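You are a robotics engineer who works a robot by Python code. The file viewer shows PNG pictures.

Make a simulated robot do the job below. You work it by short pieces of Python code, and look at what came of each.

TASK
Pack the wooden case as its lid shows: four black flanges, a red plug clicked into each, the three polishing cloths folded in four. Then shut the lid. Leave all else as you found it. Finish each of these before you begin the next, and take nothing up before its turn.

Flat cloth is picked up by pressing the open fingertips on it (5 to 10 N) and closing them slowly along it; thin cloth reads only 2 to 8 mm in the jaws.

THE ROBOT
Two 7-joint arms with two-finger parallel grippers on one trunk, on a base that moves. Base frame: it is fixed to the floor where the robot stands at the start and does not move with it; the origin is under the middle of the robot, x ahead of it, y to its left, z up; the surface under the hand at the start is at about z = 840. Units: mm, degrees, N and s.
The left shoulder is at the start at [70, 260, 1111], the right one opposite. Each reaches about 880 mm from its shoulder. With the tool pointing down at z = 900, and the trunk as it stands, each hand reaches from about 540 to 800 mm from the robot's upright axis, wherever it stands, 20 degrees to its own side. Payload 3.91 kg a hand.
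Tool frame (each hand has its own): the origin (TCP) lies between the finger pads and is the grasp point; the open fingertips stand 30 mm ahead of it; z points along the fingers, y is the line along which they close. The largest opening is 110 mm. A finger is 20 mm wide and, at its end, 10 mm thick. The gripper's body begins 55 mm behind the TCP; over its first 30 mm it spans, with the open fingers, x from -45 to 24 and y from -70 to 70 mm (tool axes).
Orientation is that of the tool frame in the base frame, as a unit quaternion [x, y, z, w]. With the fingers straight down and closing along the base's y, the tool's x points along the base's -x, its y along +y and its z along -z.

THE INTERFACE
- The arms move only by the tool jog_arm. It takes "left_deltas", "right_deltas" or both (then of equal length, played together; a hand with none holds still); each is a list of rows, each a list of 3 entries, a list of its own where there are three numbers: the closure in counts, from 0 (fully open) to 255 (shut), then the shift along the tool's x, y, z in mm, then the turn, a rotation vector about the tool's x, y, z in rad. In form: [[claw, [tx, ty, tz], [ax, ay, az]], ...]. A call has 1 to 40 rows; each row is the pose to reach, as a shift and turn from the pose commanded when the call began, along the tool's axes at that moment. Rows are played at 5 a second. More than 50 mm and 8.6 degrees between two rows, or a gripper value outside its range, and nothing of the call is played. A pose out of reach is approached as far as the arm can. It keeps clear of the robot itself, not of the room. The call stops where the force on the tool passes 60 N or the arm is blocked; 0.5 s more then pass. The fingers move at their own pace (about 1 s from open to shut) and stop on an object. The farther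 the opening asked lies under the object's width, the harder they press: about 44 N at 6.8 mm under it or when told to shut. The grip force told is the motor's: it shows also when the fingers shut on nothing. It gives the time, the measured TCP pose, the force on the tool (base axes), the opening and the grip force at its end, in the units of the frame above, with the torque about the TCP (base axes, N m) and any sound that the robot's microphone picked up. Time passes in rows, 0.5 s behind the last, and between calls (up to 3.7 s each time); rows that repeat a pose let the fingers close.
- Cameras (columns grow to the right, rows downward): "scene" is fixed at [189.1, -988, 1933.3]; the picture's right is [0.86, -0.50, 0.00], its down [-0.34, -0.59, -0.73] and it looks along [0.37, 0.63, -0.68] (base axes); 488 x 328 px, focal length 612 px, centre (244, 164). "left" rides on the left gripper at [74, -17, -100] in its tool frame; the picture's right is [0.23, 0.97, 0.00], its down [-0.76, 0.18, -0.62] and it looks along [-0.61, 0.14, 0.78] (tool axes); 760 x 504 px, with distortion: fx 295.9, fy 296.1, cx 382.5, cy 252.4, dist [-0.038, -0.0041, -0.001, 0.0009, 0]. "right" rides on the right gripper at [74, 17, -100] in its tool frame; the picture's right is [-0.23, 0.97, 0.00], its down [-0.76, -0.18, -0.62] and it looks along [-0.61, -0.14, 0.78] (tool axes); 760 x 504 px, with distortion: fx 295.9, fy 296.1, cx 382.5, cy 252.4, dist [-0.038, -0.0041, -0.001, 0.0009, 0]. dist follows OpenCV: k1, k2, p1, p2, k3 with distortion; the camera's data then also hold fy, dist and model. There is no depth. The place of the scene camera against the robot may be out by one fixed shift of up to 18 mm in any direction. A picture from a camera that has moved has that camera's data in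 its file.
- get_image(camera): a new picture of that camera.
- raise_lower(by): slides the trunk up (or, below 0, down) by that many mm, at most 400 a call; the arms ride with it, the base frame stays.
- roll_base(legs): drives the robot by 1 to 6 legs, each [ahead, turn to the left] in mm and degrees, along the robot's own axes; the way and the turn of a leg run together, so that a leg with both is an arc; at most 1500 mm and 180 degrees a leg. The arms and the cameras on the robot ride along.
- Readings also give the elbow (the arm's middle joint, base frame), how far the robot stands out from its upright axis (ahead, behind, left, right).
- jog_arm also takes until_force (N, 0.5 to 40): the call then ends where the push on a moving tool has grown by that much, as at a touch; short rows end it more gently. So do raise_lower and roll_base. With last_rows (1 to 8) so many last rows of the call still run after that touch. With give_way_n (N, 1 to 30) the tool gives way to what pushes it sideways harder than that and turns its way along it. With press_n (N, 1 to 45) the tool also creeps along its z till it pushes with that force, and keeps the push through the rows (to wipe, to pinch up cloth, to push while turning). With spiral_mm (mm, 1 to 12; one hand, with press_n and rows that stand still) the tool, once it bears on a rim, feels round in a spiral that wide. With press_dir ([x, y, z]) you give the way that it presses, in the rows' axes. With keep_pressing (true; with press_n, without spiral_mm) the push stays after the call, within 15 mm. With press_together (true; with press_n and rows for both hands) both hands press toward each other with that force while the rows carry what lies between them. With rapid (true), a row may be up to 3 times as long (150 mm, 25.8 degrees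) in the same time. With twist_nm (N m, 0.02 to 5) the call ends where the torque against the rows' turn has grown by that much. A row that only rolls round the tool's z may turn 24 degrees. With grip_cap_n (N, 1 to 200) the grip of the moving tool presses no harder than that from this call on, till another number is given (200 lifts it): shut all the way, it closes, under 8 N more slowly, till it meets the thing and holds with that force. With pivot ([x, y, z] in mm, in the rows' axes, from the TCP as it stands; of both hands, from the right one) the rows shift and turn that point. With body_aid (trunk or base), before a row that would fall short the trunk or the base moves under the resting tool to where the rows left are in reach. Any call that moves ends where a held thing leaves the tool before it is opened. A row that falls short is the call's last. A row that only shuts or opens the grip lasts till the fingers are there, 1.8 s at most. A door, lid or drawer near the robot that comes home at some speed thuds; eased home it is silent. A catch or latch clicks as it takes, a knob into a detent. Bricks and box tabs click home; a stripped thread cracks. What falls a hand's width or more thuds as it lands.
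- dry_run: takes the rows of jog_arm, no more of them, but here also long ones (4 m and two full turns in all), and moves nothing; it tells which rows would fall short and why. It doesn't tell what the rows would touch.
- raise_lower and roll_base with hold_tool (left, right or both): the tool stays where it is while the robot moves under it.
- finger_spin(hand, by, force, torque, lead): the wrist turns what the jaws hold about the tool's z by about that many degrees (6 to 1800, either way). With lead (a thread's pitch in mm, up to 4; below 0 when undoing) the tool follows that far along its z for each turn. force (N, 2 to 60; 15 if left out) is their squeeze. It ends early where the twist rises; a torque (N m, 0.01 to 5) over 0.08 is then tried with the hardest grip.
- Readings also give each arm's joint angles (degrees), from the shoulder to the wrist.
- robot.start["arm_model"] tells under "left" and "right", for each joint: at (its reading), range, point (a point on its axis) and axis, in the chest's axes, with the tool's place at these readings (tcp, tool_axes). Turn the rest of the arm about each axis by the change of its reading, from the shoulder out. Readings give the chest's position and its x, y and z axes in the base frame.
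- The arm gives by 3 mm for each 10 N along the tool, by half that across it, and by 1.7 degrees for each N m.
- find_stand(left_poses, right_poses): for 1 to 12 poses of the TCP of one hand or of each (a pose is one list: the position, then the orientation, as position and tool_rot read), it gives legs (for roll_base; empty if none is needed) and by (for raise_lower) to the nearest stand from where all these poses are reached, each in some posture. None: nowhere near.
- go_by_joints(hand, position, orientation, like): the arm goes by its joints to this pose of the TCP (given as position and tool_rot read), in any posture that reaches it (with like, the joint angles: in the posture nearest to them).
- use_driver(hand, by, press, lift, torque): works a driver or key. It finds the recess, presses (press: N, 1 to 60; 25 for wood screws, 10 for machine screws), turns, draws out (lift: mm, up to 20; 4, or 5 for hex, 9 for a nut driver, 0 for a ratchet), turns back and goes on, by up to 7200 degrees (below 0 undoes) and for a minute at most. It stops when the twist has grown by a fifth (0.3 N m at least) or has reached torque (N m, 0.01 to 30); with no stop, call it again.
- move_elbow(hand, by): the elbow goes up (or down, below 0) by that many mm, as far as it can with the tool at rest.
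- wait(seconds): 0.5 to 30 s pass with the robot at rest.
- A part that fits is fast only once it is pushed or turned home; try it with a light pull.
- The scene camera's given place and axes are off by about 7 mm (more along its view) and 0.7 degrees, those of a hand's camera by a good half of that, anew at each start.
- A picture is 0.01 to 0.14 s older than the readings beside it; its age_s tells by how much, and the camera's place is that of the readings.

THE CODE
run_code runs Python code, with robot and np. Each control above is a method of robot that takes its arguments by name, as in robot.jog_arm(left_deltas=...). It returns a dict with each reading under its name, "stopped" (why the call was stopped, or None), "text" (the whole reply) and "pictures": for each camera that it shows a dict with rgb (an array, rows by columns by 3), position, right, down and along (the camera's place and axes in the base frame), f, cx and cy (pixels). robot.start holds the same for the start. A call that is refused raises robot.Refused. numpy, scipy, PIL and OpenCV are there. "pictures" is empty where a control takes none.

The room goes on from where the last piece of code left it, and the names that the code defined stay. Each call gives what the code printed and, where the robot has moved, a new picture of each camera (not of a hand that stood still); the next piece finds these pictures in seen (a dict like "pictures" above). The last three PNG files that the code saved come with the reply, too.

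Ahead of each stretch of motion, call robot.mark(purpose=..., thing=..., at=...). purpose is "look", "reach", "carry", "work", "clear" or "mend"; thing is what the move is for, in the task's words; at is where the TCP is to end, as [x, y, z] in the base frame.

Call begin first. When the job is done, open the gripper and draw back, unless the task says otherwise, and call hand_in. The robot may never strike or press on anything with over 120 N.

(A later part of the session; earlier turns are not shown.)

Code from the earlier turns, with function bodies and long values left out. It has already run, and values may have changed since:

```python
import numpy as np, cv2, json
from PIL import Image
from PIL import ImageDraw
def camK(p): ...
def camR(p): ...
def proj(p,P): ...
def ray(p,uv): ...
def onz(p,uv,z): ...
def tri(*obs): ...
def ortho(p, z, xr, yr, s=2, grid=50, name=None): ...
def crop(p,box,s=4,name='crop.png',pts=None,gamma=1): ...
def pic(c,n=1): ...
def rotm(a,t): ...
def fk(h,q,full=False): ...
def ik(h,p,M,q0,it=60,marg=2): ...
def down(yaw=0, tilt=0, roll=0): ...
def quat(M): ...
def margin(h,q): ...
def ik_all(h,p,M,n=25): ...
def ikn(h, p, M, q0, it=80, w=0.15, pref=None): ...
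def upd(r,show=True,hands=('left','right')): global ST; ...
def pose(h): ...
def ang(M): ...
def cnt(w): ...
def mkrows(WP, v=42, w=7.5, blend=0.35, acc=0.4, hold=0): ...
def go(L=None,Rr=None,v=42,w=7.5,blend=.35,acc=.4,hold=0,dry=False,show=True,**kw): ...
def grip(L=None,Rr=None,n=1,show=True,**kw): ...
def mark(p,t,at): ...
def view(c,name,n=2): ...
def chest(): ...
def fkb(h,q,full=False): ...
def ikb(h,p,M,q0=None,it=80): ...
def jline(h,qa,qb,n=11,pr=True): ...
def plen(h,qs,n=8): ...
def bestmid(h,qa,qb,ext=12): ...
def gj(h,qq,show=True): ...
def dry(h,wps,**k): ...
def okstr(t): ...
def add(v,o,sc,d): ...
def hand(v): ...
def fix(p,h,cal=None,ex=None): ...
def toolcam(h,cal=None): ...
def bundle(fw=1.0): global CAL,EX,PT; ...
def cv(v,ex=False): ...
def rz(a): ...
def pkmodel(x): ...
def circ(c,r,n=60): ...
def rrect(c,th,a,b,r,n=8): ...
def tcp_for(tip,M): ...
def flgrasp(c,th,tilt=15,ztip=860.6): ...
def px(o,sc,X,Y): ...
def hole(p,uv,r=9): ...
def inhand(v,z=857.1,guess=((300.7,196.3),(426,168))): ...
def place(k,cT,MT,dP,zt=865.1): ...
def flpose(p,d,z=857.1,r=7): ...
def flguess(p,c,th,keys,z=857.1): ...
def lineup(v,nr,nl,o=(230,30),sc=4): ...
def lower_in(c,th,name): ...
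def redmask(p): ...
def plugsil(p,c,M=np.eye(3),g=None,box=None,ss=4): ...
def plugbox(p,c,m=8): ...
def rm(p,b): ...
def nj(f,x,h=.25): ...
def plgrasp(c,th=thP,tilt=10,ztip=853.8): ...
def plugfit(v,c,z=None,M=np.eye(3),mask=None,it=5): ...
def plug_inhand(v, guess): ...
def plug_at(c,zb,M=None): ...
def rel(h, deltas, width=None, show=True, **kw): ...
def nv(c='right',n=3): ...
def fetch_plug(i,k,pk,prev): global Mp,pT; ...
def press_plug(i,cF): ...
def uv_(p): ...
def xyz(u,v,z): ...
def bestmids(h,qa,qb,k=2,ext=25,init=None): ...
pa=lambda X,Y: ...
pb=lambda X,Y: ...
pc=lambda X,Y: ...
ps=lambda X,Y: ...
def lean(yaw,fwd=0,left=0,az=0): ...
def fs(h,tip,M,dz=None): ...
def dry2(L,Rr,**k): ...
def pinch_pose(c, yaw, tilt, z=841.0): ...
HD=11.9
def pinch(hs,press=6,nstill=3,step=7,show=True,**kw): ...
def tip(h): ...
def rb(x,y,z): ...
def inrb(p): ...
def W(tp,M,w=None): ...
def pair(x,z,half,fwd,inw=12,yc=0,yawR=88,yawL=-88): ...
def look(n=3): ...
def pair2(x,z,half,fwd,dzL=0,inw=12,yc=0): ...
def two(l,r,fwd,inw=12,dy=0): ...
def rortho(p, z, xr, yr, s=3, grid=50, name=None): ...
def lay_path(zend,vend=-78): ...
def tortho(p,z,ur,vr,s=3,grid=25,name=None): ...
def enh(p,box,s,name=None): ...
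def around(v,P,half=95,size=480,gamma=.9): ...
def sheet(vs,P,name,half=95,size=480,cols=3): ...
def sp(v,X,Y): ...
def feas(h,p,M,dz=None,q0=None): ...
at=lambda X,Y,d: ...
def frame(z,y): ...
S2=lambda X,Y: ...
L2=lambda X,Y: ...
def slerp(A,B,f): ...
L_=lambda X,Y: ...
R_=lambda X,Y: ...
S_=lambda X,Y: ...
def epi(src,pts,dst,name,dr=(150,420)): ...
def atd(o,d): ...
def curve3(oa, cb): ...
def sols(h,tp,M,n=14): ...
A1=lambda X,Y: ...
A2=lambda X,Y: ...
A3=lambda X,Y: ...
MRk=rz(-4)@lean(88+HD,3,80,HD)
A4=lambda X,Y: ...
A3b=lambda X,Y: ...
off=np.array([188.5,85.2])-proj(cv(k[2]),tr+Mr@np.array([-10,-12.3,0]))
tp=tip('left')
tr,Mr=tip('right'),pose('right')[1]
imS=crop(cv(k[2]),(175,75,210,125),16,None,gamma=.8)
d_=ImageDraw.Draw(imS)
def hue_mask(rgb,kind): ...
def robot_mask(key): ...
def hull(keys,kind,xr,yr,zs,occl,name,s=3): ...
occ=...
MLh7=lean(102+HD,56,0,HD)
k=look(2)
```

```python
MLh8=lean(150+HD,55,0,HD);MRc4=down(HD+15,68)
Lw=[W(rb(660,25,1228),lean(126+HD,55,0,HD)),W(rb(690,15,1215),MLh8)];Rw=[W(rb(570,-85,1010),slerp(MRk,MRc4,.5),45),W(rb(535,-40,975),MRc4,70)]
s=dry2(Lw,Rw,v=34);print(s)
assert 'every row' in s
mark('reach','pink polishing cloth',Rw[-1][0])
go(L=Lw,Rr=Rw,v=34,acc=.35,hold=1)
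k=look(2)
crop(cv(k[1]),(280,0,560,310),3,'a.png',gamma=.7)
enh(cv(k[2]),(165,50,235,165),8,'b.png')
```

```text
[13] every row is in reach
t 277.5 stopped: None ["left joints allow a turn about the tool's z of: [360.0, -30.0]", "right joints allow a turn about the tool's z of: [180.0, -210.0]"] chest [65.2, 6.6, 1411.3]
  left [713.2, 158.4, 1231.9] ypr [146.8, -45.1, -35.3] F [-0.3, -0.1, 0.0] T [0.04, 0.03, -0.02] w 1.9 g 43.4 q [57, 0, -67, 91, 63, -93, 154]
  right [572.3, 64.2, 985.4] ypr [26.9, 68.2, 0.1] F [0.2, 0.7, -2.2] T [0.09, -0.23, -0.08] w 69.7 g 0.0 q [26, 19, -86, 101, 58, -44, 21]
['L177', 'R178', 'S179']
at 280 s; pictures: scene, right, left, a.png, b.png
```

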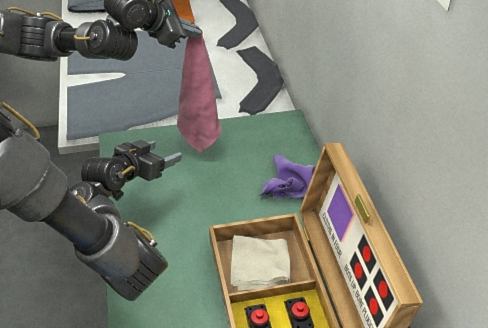

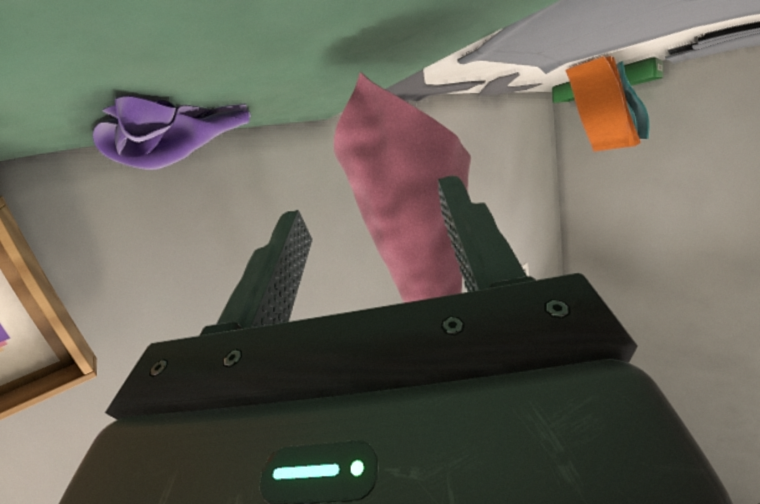

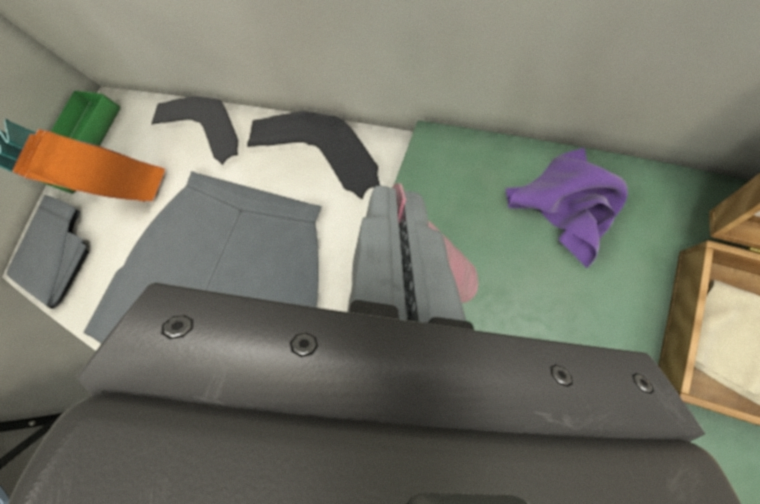

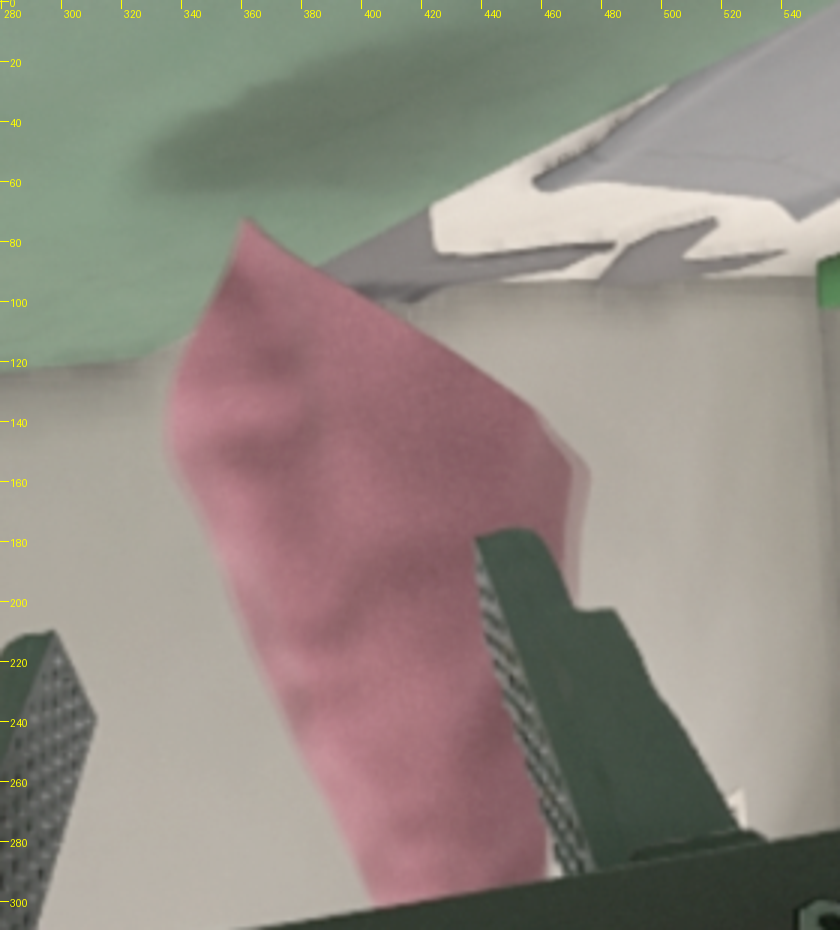

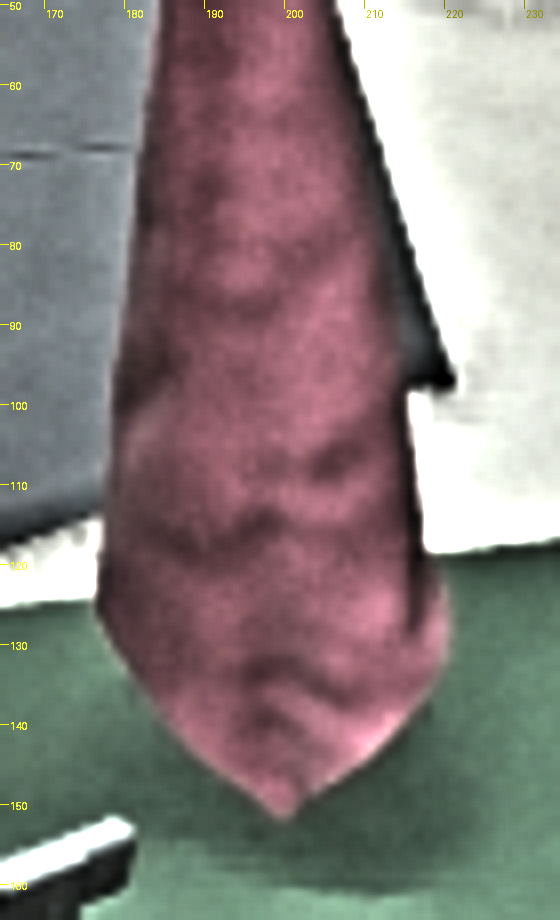

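```python
k=look(3);tp=tip('left')
crop(cv(k[1]),(320,50,500,230),5,'a.png',gamma=.7);crop(cv(k[2]),(165,100,225,160),15,'b.png',gamma=.8)
def outline(key,kind,box):
    m=hue_mask(cv2.GaussianBlur(cv(key)['rgb'],(0,0),.7),kind).astype(np.uint8);m2=np.zeros_like(m);m2[box[1]:box[3],box[0]:box[2]]=m[box[1]:box[3],box[0]:box[2]]
    cs,_=cv2.findContours(m2,cv2.RETR_EXTERNAL,cv2.CHAIN_APPROX_NONE);return max(cs,key=len)[:,0,:].astype(float)
oR=outline(k[1],'pink',(320,50,500,178));oR=oR[(oR[:,0]>=oR[oR[:,1].argmin(),0])&(oR[:,1]<176)]
oR=oR[np.argsort(oR[:,1]+.01*oR[:,0])]
for uv in [(199.8,152),(194,148),(188.5,143),(184,137),(180,131),(176.7,125.5)]:
    X,r=curve3((cv(k[2]),np.array(uv)),[(cv(k[1]),a) for a in oR[::6]]);print(uv,inrb(X).round(),round(r,1),np.linalg.norm(X-tp).round(),proj(cv(k[1]),X).round())
for uv in [(470,155),(456,134)]:
  for d in range(220,320,15):
    X=atd((cv(k[1]),np.array(uv,float)),d);print(uv,d,inrb(X).round(),np.linalg.norm(X-tp).round(),proj(cv(k[2]),X).round(1))
```

```text
['L180', 'R181', 'S182']
(199.8, 152) [657. -11. 876.] 4.6 341.0 [358.  71.]
(194, 148) [646.  -4. 889.] 0.0 329.0 [372.  82.]
(188.5, 143) [639.  10. 902.] 0.0 317.0 [393.  93.]
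(184, 137) [636.  24. 914.] 0.0 305.0 [414. 106.]
(180, 131) [635.  39. 927.] 0.0 294.0 [433. 118.]
(176.7, 125.5) [635.  51. 938.] 0.2 284.0 [450. 130.]
(470, 155) 220 [582.  39. 961.] 277.0 [162.2 129.4]
(470, 155) 235 [595.  46. 961.] 273.0 [164.9 125.8]
(470, 155) 250 [609.  53. 961.] 269.0 [167.6 122.3]
(470, 155) 265 [622.  59. 962.] 266.0 [170.2 118.8]
(470, 155) 280 [636.  66. 962.] 263.0 [172.7 115.4]
(470, 155) 295 [649.  73. 963.] 262.0 [175.3 112. ]
(470, 155) 310 [662.  80. 963.] 261.0 [177.8 108.7]
(456, 134) 220 [585.  33. 945.] 290.0 [165.2 134.8]
(456, 134) 235 [599.  39. 944.] 286.0 [168.1 131.5]
(456, 134) 250 [612.  45. 944.] 283.0 [170.9 128.4]
(456, 134) 265 [626.  52. 943.] 281.0 [173.6 125.3]
(456, 134) 280 [639.  58. 943.] 280.0 [176.4 122.2]
(456, 134) 295 [653.  64. 942.] 280.0 [179.1 119.1]
(456, 134) 310 [667.  70. 941.] 280.0 [181.7 116.1]
at 280 s; pictures: a.png, b.png
```

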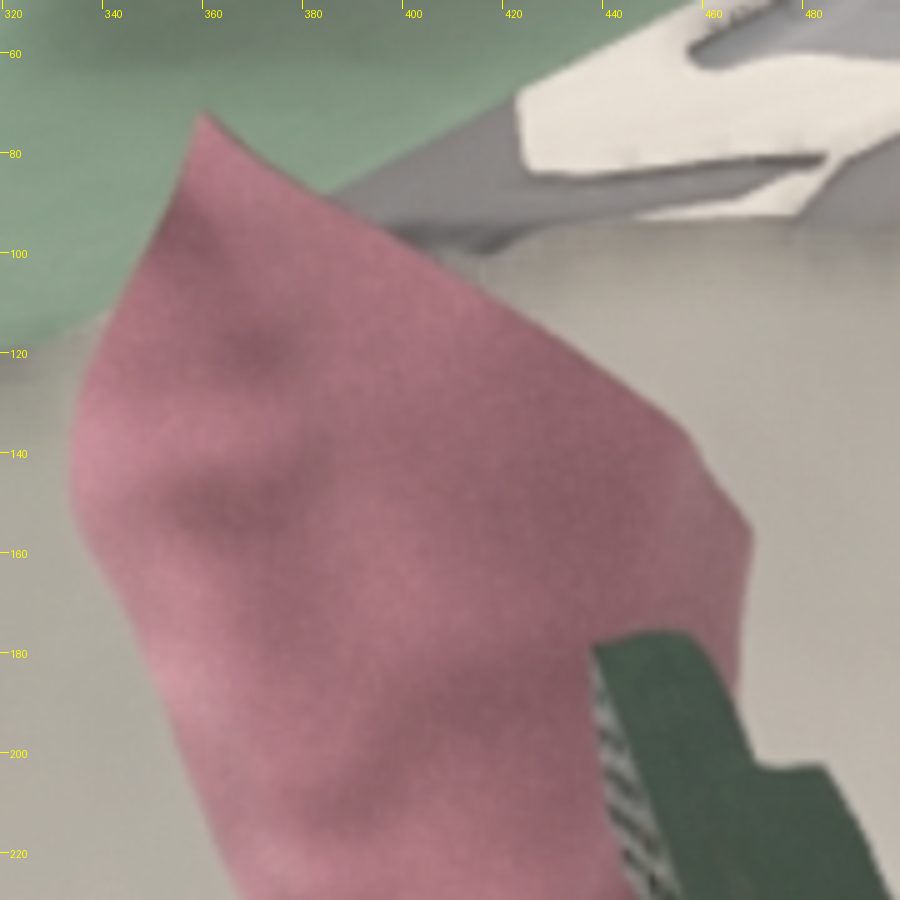

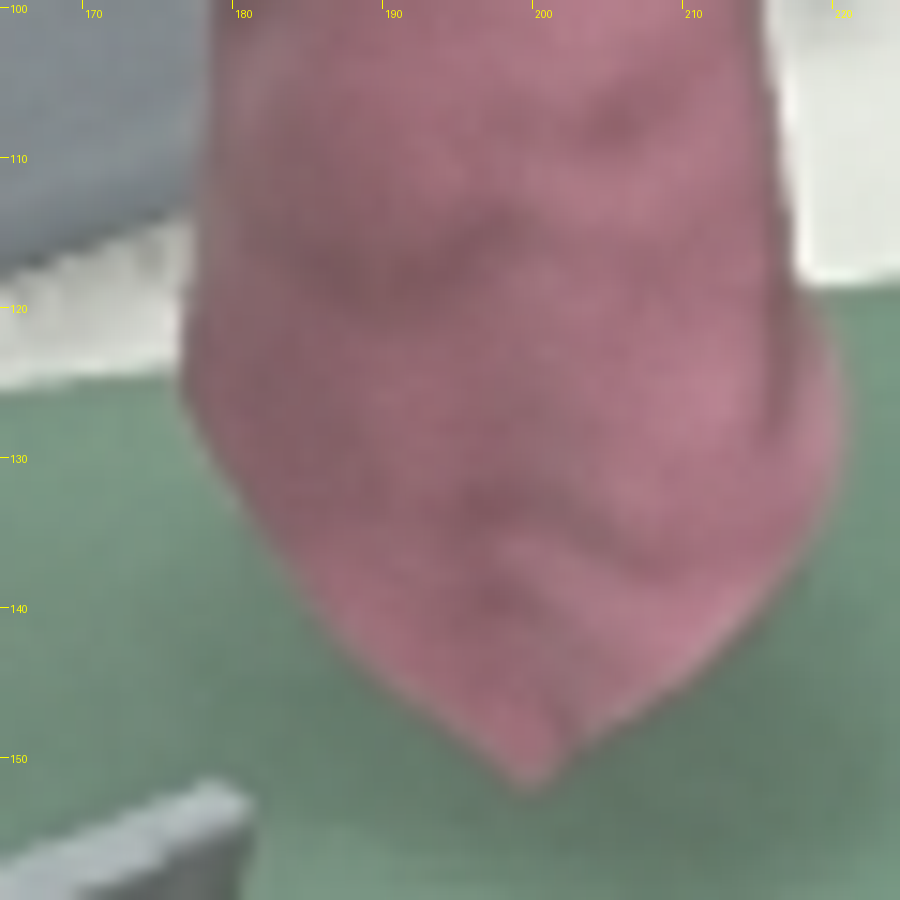

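```python
MLh9=lean(55+HD,56,0,HD)
mark('work','pink polishing cloth',tcp_for(rb(690,15,1215),MLh9))
go(L=[W(tp,lean(102+HD,56,0,HD)),W(tp,MLh9)],w=8.2,acc=.5,hold=2)
k=look(2)
crop(cv(k[1]),(280,0,560,310),3,'a.png',gamma=.7)
enh(cv(k[2]),(165,30,235,165),7,'b.png')
```

```text
t 283.1 stopped: None ["left joints allow a turn about the tool's z of: [340.0, -130.0]"] chest [65.3, 6.5, 1411.3]
  left [713.2, 158.1, 1231.9] ypr [80.8, 28.3, -50.9] F [-0.2, -0.3, 0.1] T [-0.05, 0.03, 0.07] w 1.9 g 43.8 q [54, 4, -59, 96, 21, -91, 93]
['L183', 'R184', 'S185']
at 284 s; pictures: scene, left, a.png, b.png
```

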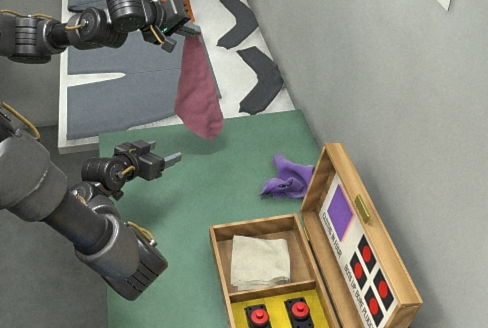

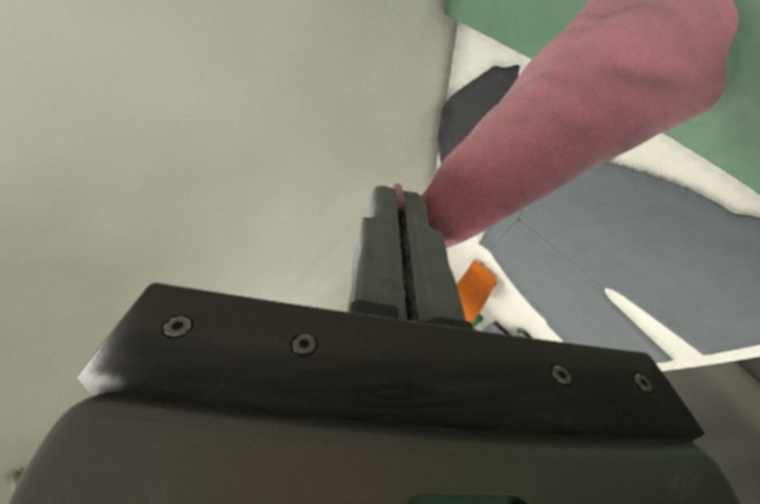

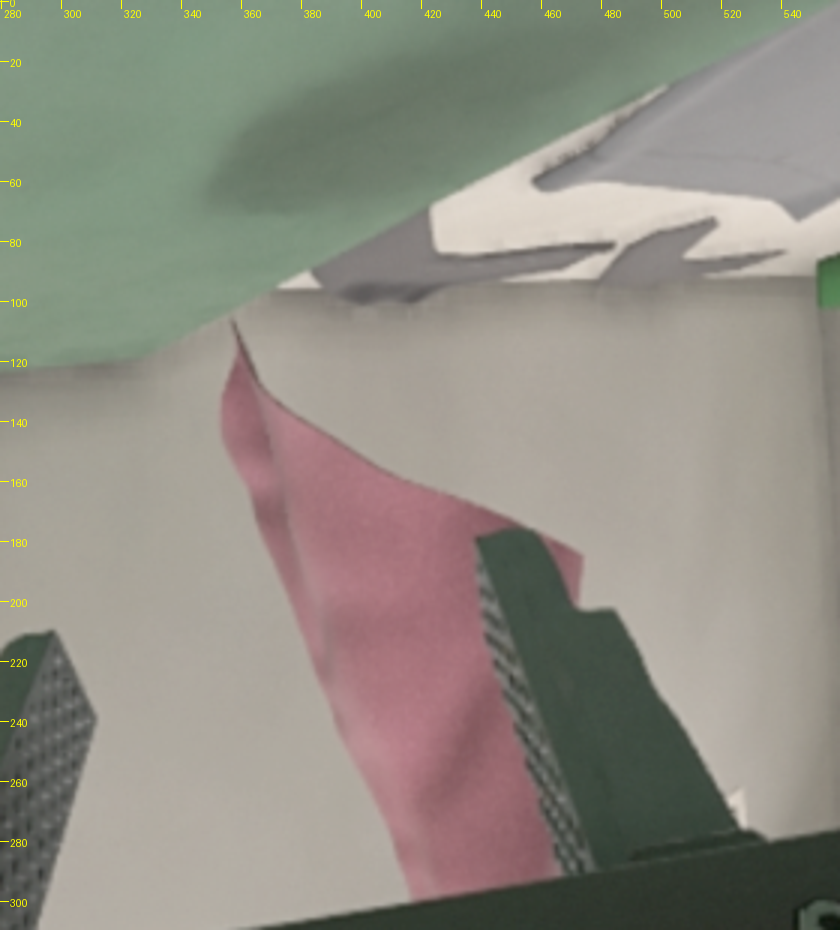

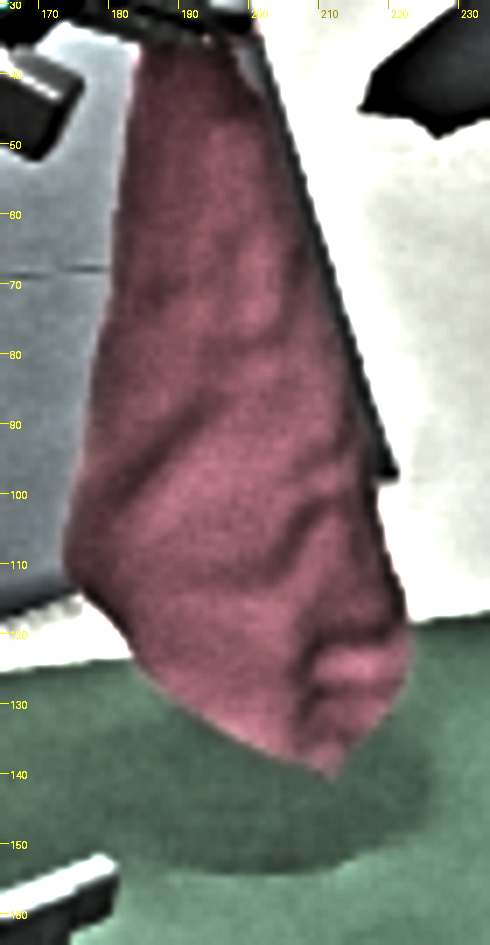

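```python
k=look(3);tp=tip('left')
crop(cv(k[1]),(340,90,500,250),6,'b.png',gamma=.7)
oR=outline(k[1],'pink',(340,90,500,200));
hemR=[(357,105),(366,128),(378,138),(392,148),(408,157),(425,163),(440,169),(457,176),(474,185)]
for uv in [(212,140.5),(203,137),(195,133),(188,128),(183,123.5),(181,119),(176,114),(173.5,109)]:
    X,r=curve3((cv(k[2]),np.array(uv)),[(cv(k[1]),np.array(a,float)) for a in hemR]);print(uv,inrb(X).round(),round(r,1),np.linalg.norm(X-tp).round(),proj(cv(k[1]),X).round(),proj(cv(k[0]),X).round())
for d in range(230,340,15):
    X=atd((cv(k[1]),np.array([474,185.])),d);print(d,inrb(X).round(),np.linalg.norm(X-tp).round(),proj(cv(k[2]),X).round(1),proj(cv(k[0]),X).round())
crop(cv(k[0]),(400,0,760,260),4,'a.png',gamma=.8)
```

```text
['L186', 'R187', 'S188']
(212, 140.5) [699. -13. 892.] 3.0 325.0 [356. 104.] [681. -43.]
(203, 137) [671. -13. 918.] 0.0 299.0 [366. 127.] [710. -42.]
(195, 133) [653.  -3. 935.] 0.0 283.0 [384. 142.] [730. -26.]
(188, 128) [641.  10. 950.] 0.2 269.0 [405. 155.] [742.  -2.]
(183, 123.5) [637.  24. 960.] 0.2 261.0 [423. 162.] [745.  23.]
(181, 119) [639.  36. 966.] 0.2 255.0 [436. 167.] [734.  45.]
(176, 114) [635.  50. 976.] 0.0 248.0 [455. 175.] [733.  72.]
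(173.5, 109) [637.  62. 985.] 0.2 241.0 [468. 182.] [722.  95.]
230 [589.  43. 982.] 256.0 [163.  120.8] [813.  72.]
245 [603.  50. 984.] 250.0 [165.6 116.9] [790.  80.]
260 [616.  56. 986.] 245.0 [168.2 113. ] [763.  89.]
275 [629.  63. 988.] 241.0 [170.7 109.1] [734.  99.]
290 [643.  70. 989.] 237.0 [173.3 105.4] [707. 109.]
305 [656.  76. 991.] 235.0 [175.8 101.6] [682. 118.]
320 [669.  83. 993.] 234.0 [178.3  97.9] [658. 126.]
335 [683.  90. 995.] 233.0 [180.7  94.2] [637. 134.]
at 284 s; pictures: b.png, a.png
```

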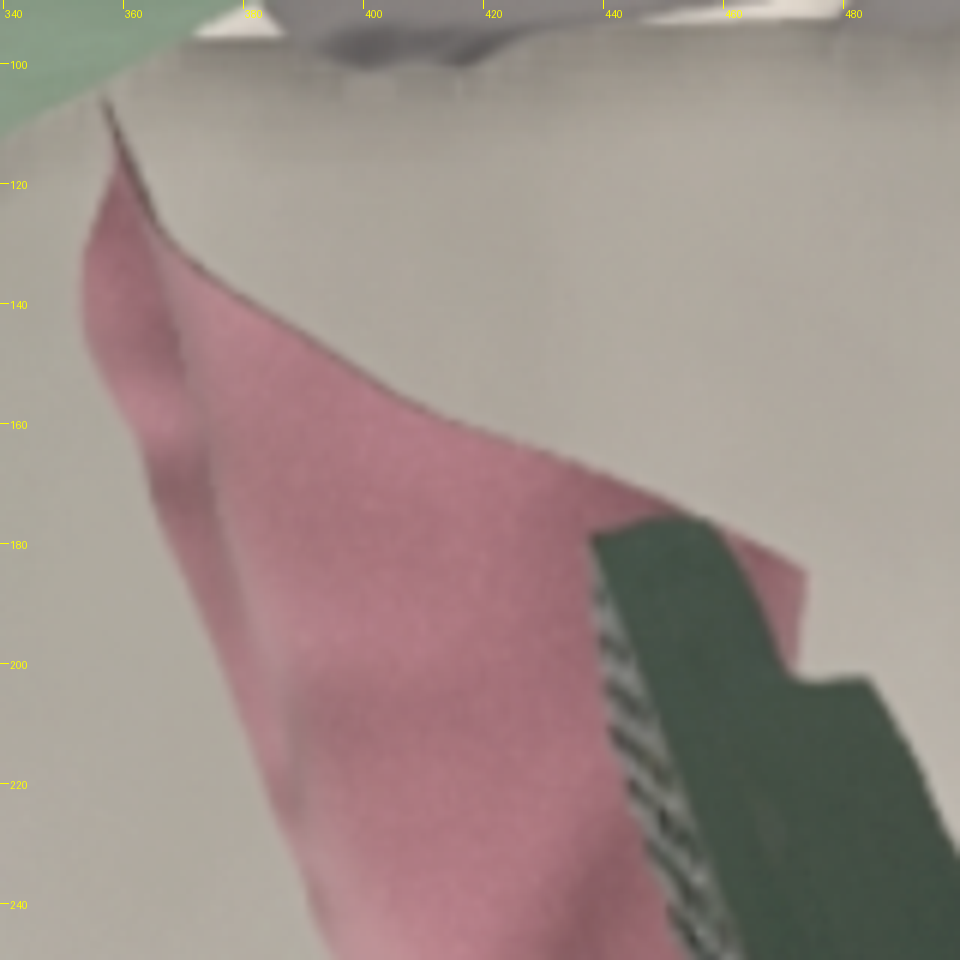

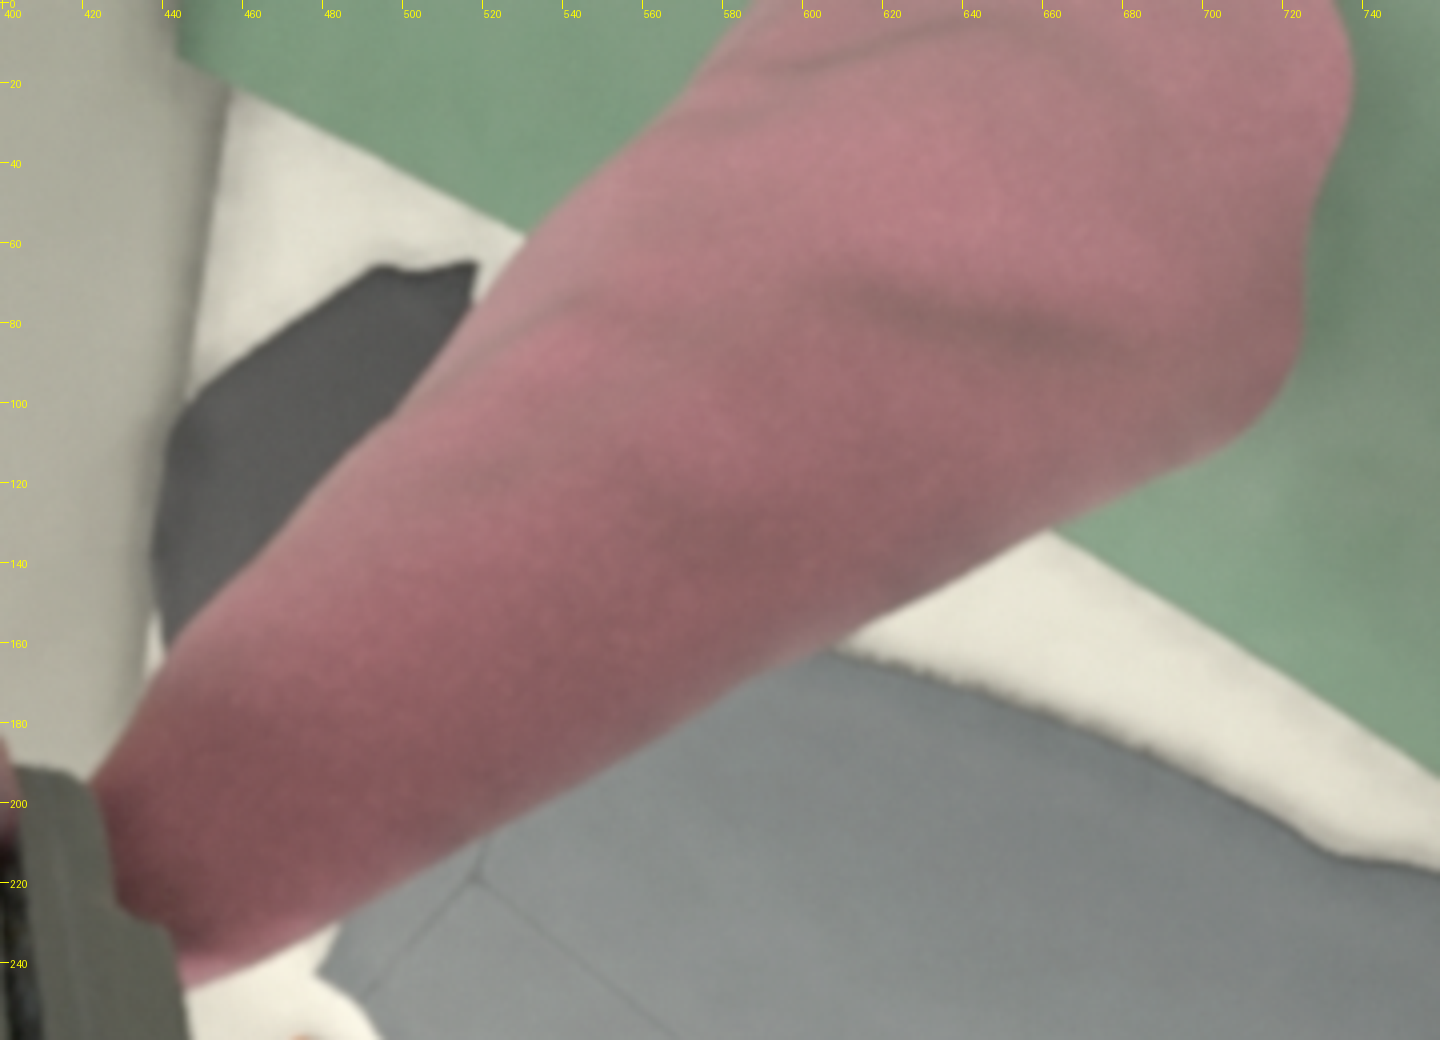

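```python
MLh10=lean(-20+HD,54,0,HD)
mark('work','pink polishing cloth',tcp_for(tp,MLh10))
go(L=[W(tp,MLh10)],w=8.2,acc=.5,hold=2)
k=look(2)
crop(cv(k[1]),(280,0,560,310),3,'a.png',gamma=.7)
enh(cv(k[2]),(160,20,240,165),7,'b.png')
```

```text
t 286.5 stopped: None ["left joints allow a turn about the tool's z of: [260.0, -200.0]"] chest [65.1, 6.8, 1411.3]
  left [713.4, 158.5, 1232.4] ypr [-20.2, 49.3, 25.8] F [-0.5, -0.5, -0.4] T [-0.02, -0.03, 0.07] w 1.9 g 43.9 q [52, 2, -47, 96, -13, -93, 39]
['L189', 'R190', 'S191']
at 289 s; pictures: scene, left, a.png, b.png
```

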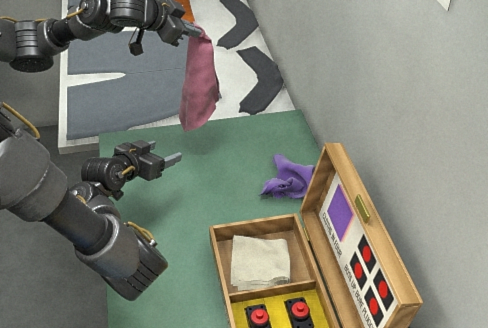

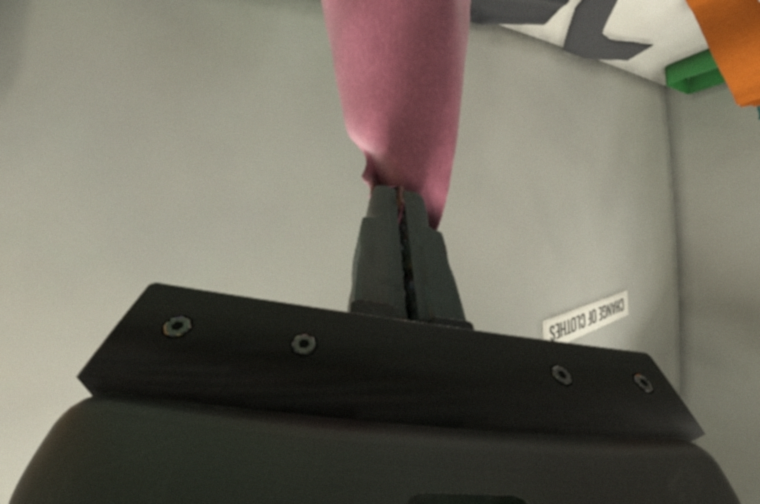

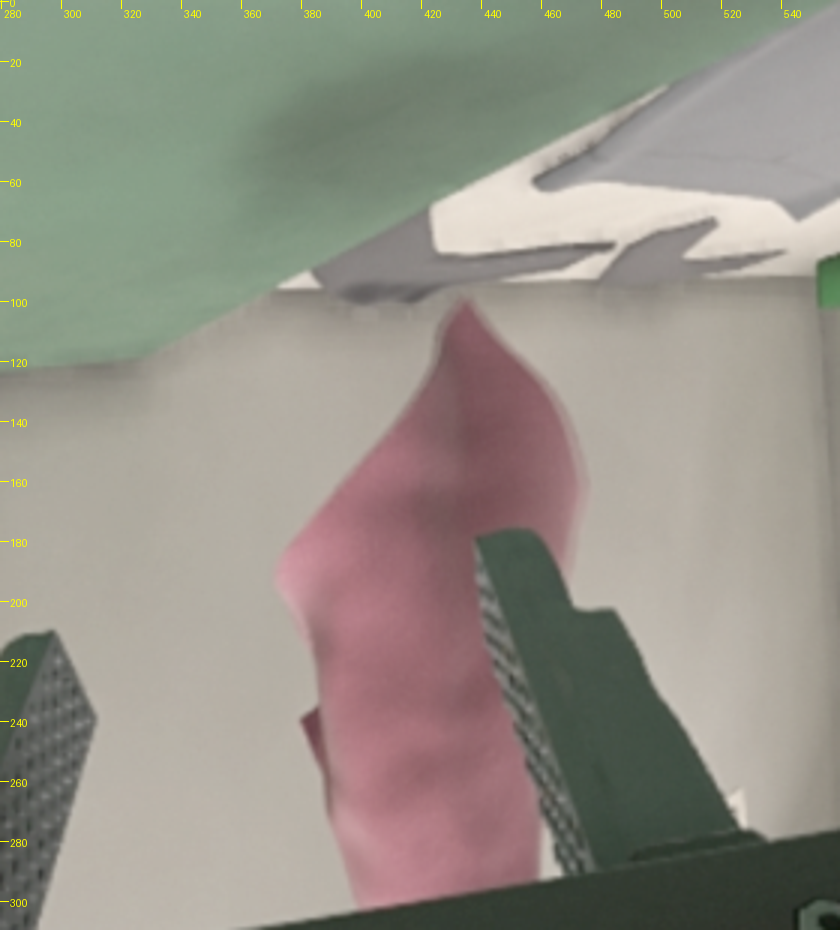

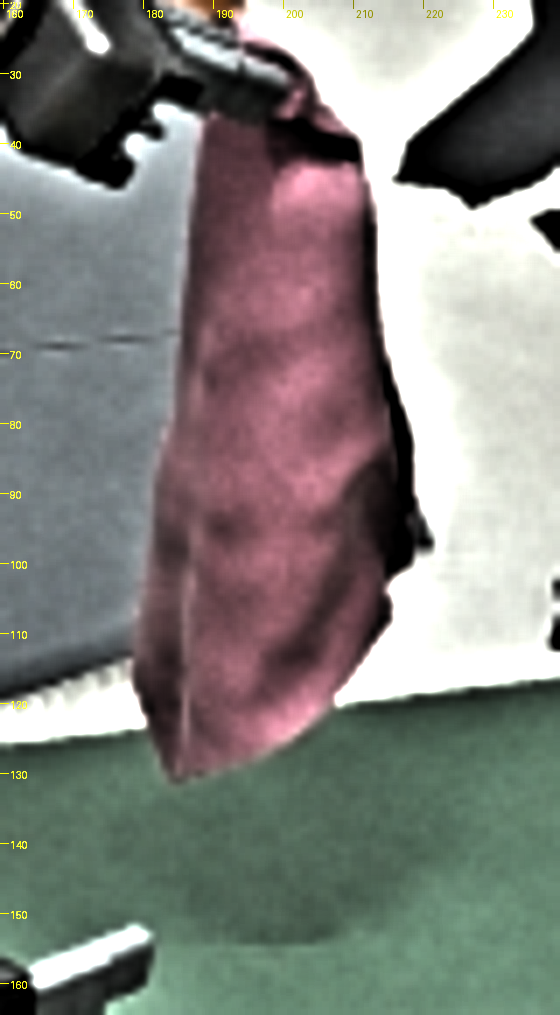

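```python
MLh11=lean(-88+HD,47,-15,HD)
Lw=[W(rb(670,15,1190),MLh11)]
s=dry('left',Lw);print(s)
assert 'every row' in s
mark('work','pink polishing cloth',Lw[0][0])
go(L=Lw,w=8.2,acc=.5,hold=2)
k=look(2)
crop(cv(k[1]),(250,0,560,310),3,'a.png',gamma=.7)
enh(cv(k[2]),(150,20,240,175),6,'b.png')
```

```text
[12] every row is in reach
t 291.3 stopped: None ["left joints allow a turn about the tool's z of: [170.0, -310.0]"] chest [65.2, 6.8, 1411.3]
  left [695.0, 163.0, 1209.6] ypr [-87.9, 11.9, 47.8] F [-0.3, -0.2, -0.2] T [-0.04, 0.0, 0.08] w 1.9 g 44.1 q [39, -14, -7, 97, -56, -89, -26]
['L192', 'R193', 'S194']
at 291 s; pictures: scene, left, a.png, b.png
```

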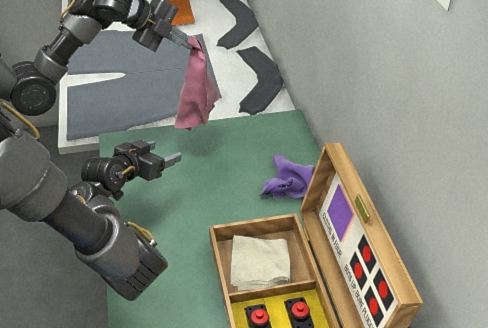

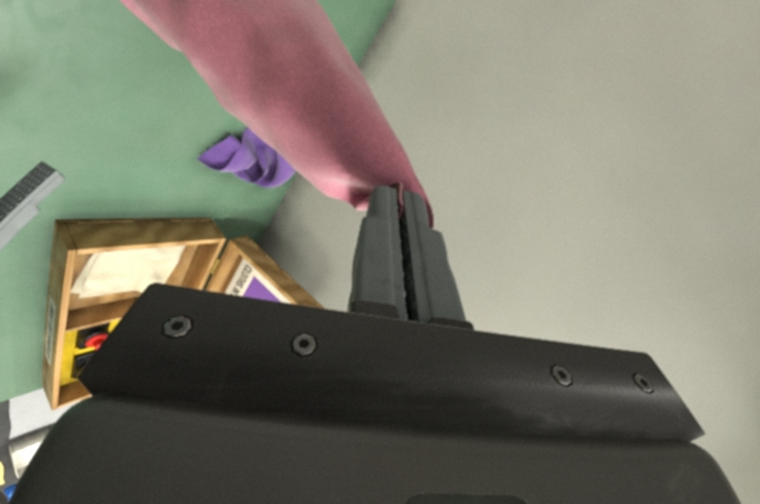

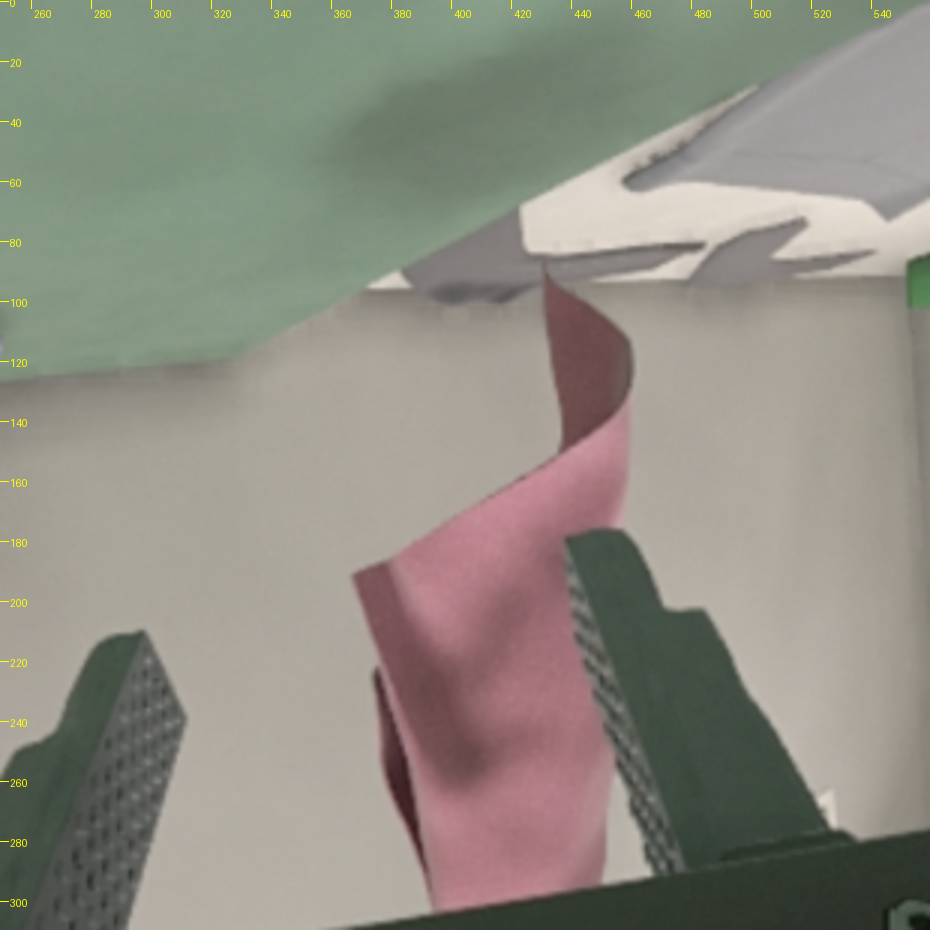

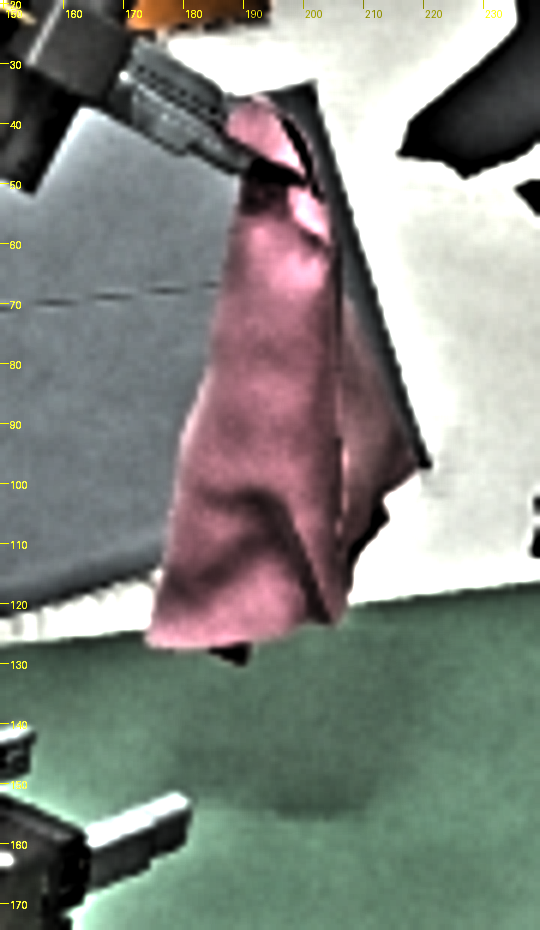

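```python
k=look(5)
crop(cv(k[1]),(350,165,430,305),7,'a.png',gamma=.65)
crop(cv(k[2]),(168,25,228,135),9,'b.png',gamma=.8)
crop(cv(k[0]),(280,110,460,250),6,'c.png',gamma=.8)
```

```text
['L195', 'R196', 'S197']
at 291 s; pictures: a.png, b.png, c.png
```

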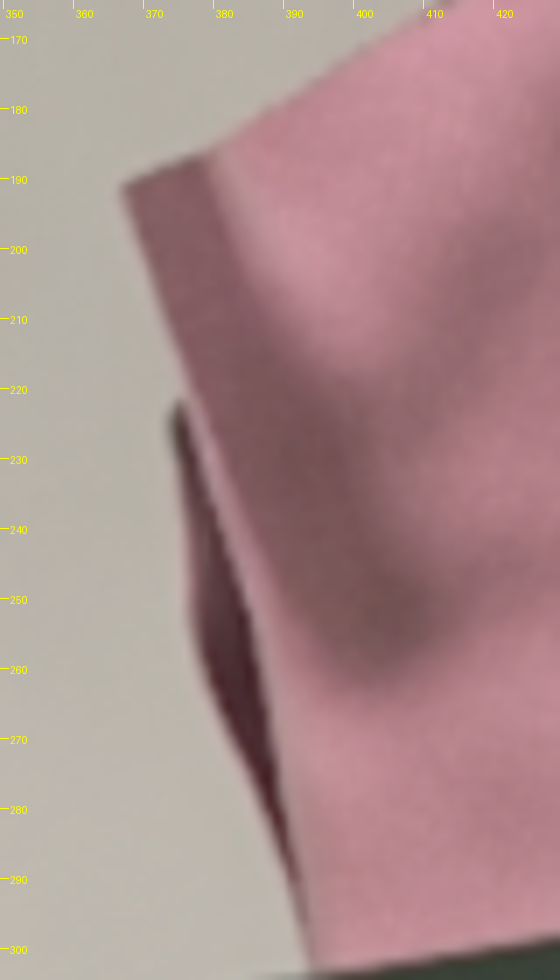

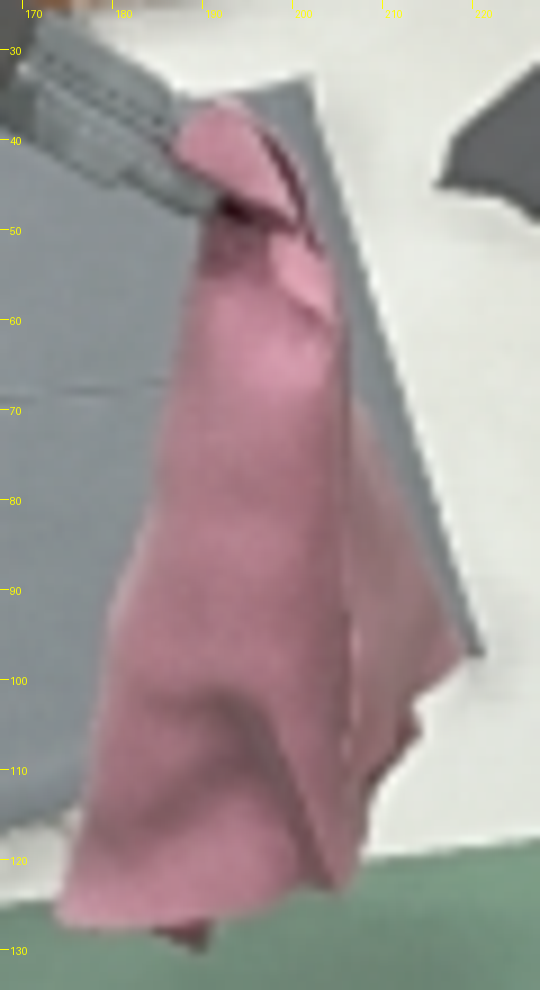

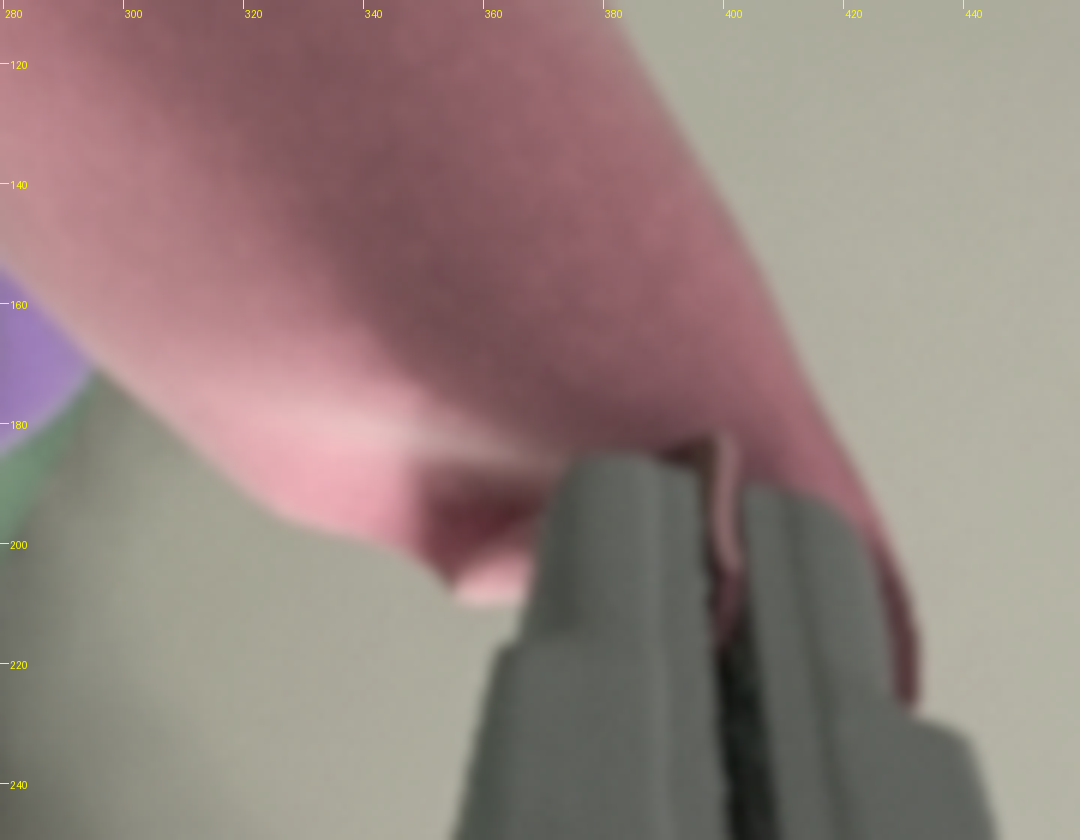

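```python
tp=tip('left');print(inrb(tp))
Rk=lambda u,v:(cv('R196'),np.array([u,v],float));Sk=lambda u,v:(cv('S197'),np.array([u,v],float))
hemR=[Rk(*a) for a in [(367,191),(379,186),(400,173),(420,160),(437,150),(451,141),(458,134),(461,122),(459,112),(445,99),(431,87)]]
H=[]
for uv in [(206,122.3),(203,123.3),(198,124),(192,126.3),(186,127.3),(180,127.6),(175.5,127.3),(173.5,126)]:
    X,r=curve3(Sk(*uv),hemR[:8]);H.append(X);print(uv,inrb(X).round(),round(r,1),np.linalg.norm(X-tp).round(),proj(cv('R196'),X).round())
X,r=tri(Rk(431,87),Sk(190,130.3));print('B',inrb(X).round(),r,np.linalg.norm(X-tp).round())
X,r=curve3(Sk(183,127.7),hemR[7:]);print('B hem',inrb(X).round(),r)
X,r=curve3(Rk(382,232),[Sk(206,122),Sk(206.5,105),Sk(206,80)]);print('ridge up',inrb(X).round(),r)
X,r=curve3(Rk(376,235),[Sk(206.5,115),Sk(206.5,105),Sk(206,80)]);print('outer corner?',inrb(X).round(),r)
X,r=tri(Rk(375,222),Sk(213.5,101));print('outer hem?',inrb(X).round(),r)
for uv in [(175,120),(177,108)]:
    X,r=curve3(Sk(*uv),[Rk(458,134),Rk(455,175),Rk(452,260)]);print('fold',inrb(X).round(),r)
Image.fromarray(cv('R196')['rgb']).crop((340,60,500,310)).resize((640,1000),Image.BICUBIC).save('a.png')
```

```text
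[ 669.66   14.74 1189.87]
(206, 122.3) [673. -25. 974.] 1.6 220.0 [366. 191.]
(203, 123.3) [665. -24. 973.] 0.2 220.0 [369. 190.]
(198, 124) [655. -16. 971.] 0.0 221.0 [378. 186.]
(192, 126.3) [641.  -9. 968.] 0.2 225.0 [387. 181.]
(186, 127.3) [631.   3. 963.] 0.0 231.0 [403. 171.]
(180, 127.6) [623.  19. 956.] 0.0 238.0 [423. 159.]
(175.5, 127.3) [619.  33. 951.] 0.2 245.0 [440. 148.]
(173.5, 126) [621.  45. 947.] 0.0 249.0 [452. 140.]
B [681.  58. 893.] [0.8, 0.8] 300.0
B hem [662.  62. 909.] 0.200000001
ridge up [ 683.  -18. 1019.] 0.800000001
outer corner? [ 678.  -25. 1019.] 0.200000001
outer hem? [ 710.  -17. 1014.] [3.2, 3.2]
fold [633.  53. 956.] 1e-09
fold [639.  48. 995.] 0.600000001
at 291 s; pictures: a.png
```

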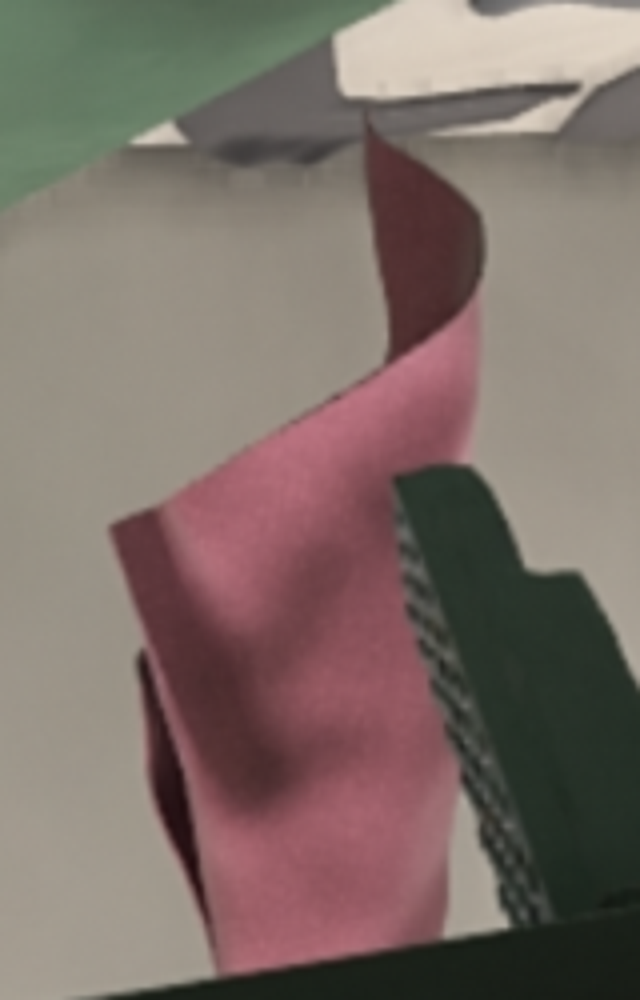

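```python
MLh12=rz(-62)@MLh11;MRk=lean(88+HD,0,85,HD)
Lw=[W(rb(645,30,1205),rz(-31)@MLh11),W(rb(620,40,1218),MLh12)];Rw=[W(rb(550,-85,995),slerp(MRc4,MRk,.55),55),W(rb(583,-70,1012),MRk,42)]
s=dry2(Lw,Rw,v=34);print(s)
assert 'every row' in s
mark('reach','pink polishing cloth',Rw[-1][0])
go(L=Lw,Rr=Rw,v=34,w=6.5,acc=.3,hold=2)
k=look(2)
crop(cv(k[1]),(250,0,560,310),3,'a.png',gamma=.7)
enh(cv(k[2]),(130,20,230,175),6,'b.png')
```

```text
[13] left hand would fall short: row 9, 10, 11, 12, 13 (row 9: the arm would meet the robot's body; short by 7.0 mm and 9.0 degrees; another posture of the arm reaches the last pose; with body_aid the robot looks for a place from which the rows are in reach)
Traceback (most recent call last):
  File "code155", line 4, in <module>
    assert 'every row' in s
           ^^^^^^^^^^^^^^^^
AssertionError
at 291 s; pictures: scene
```

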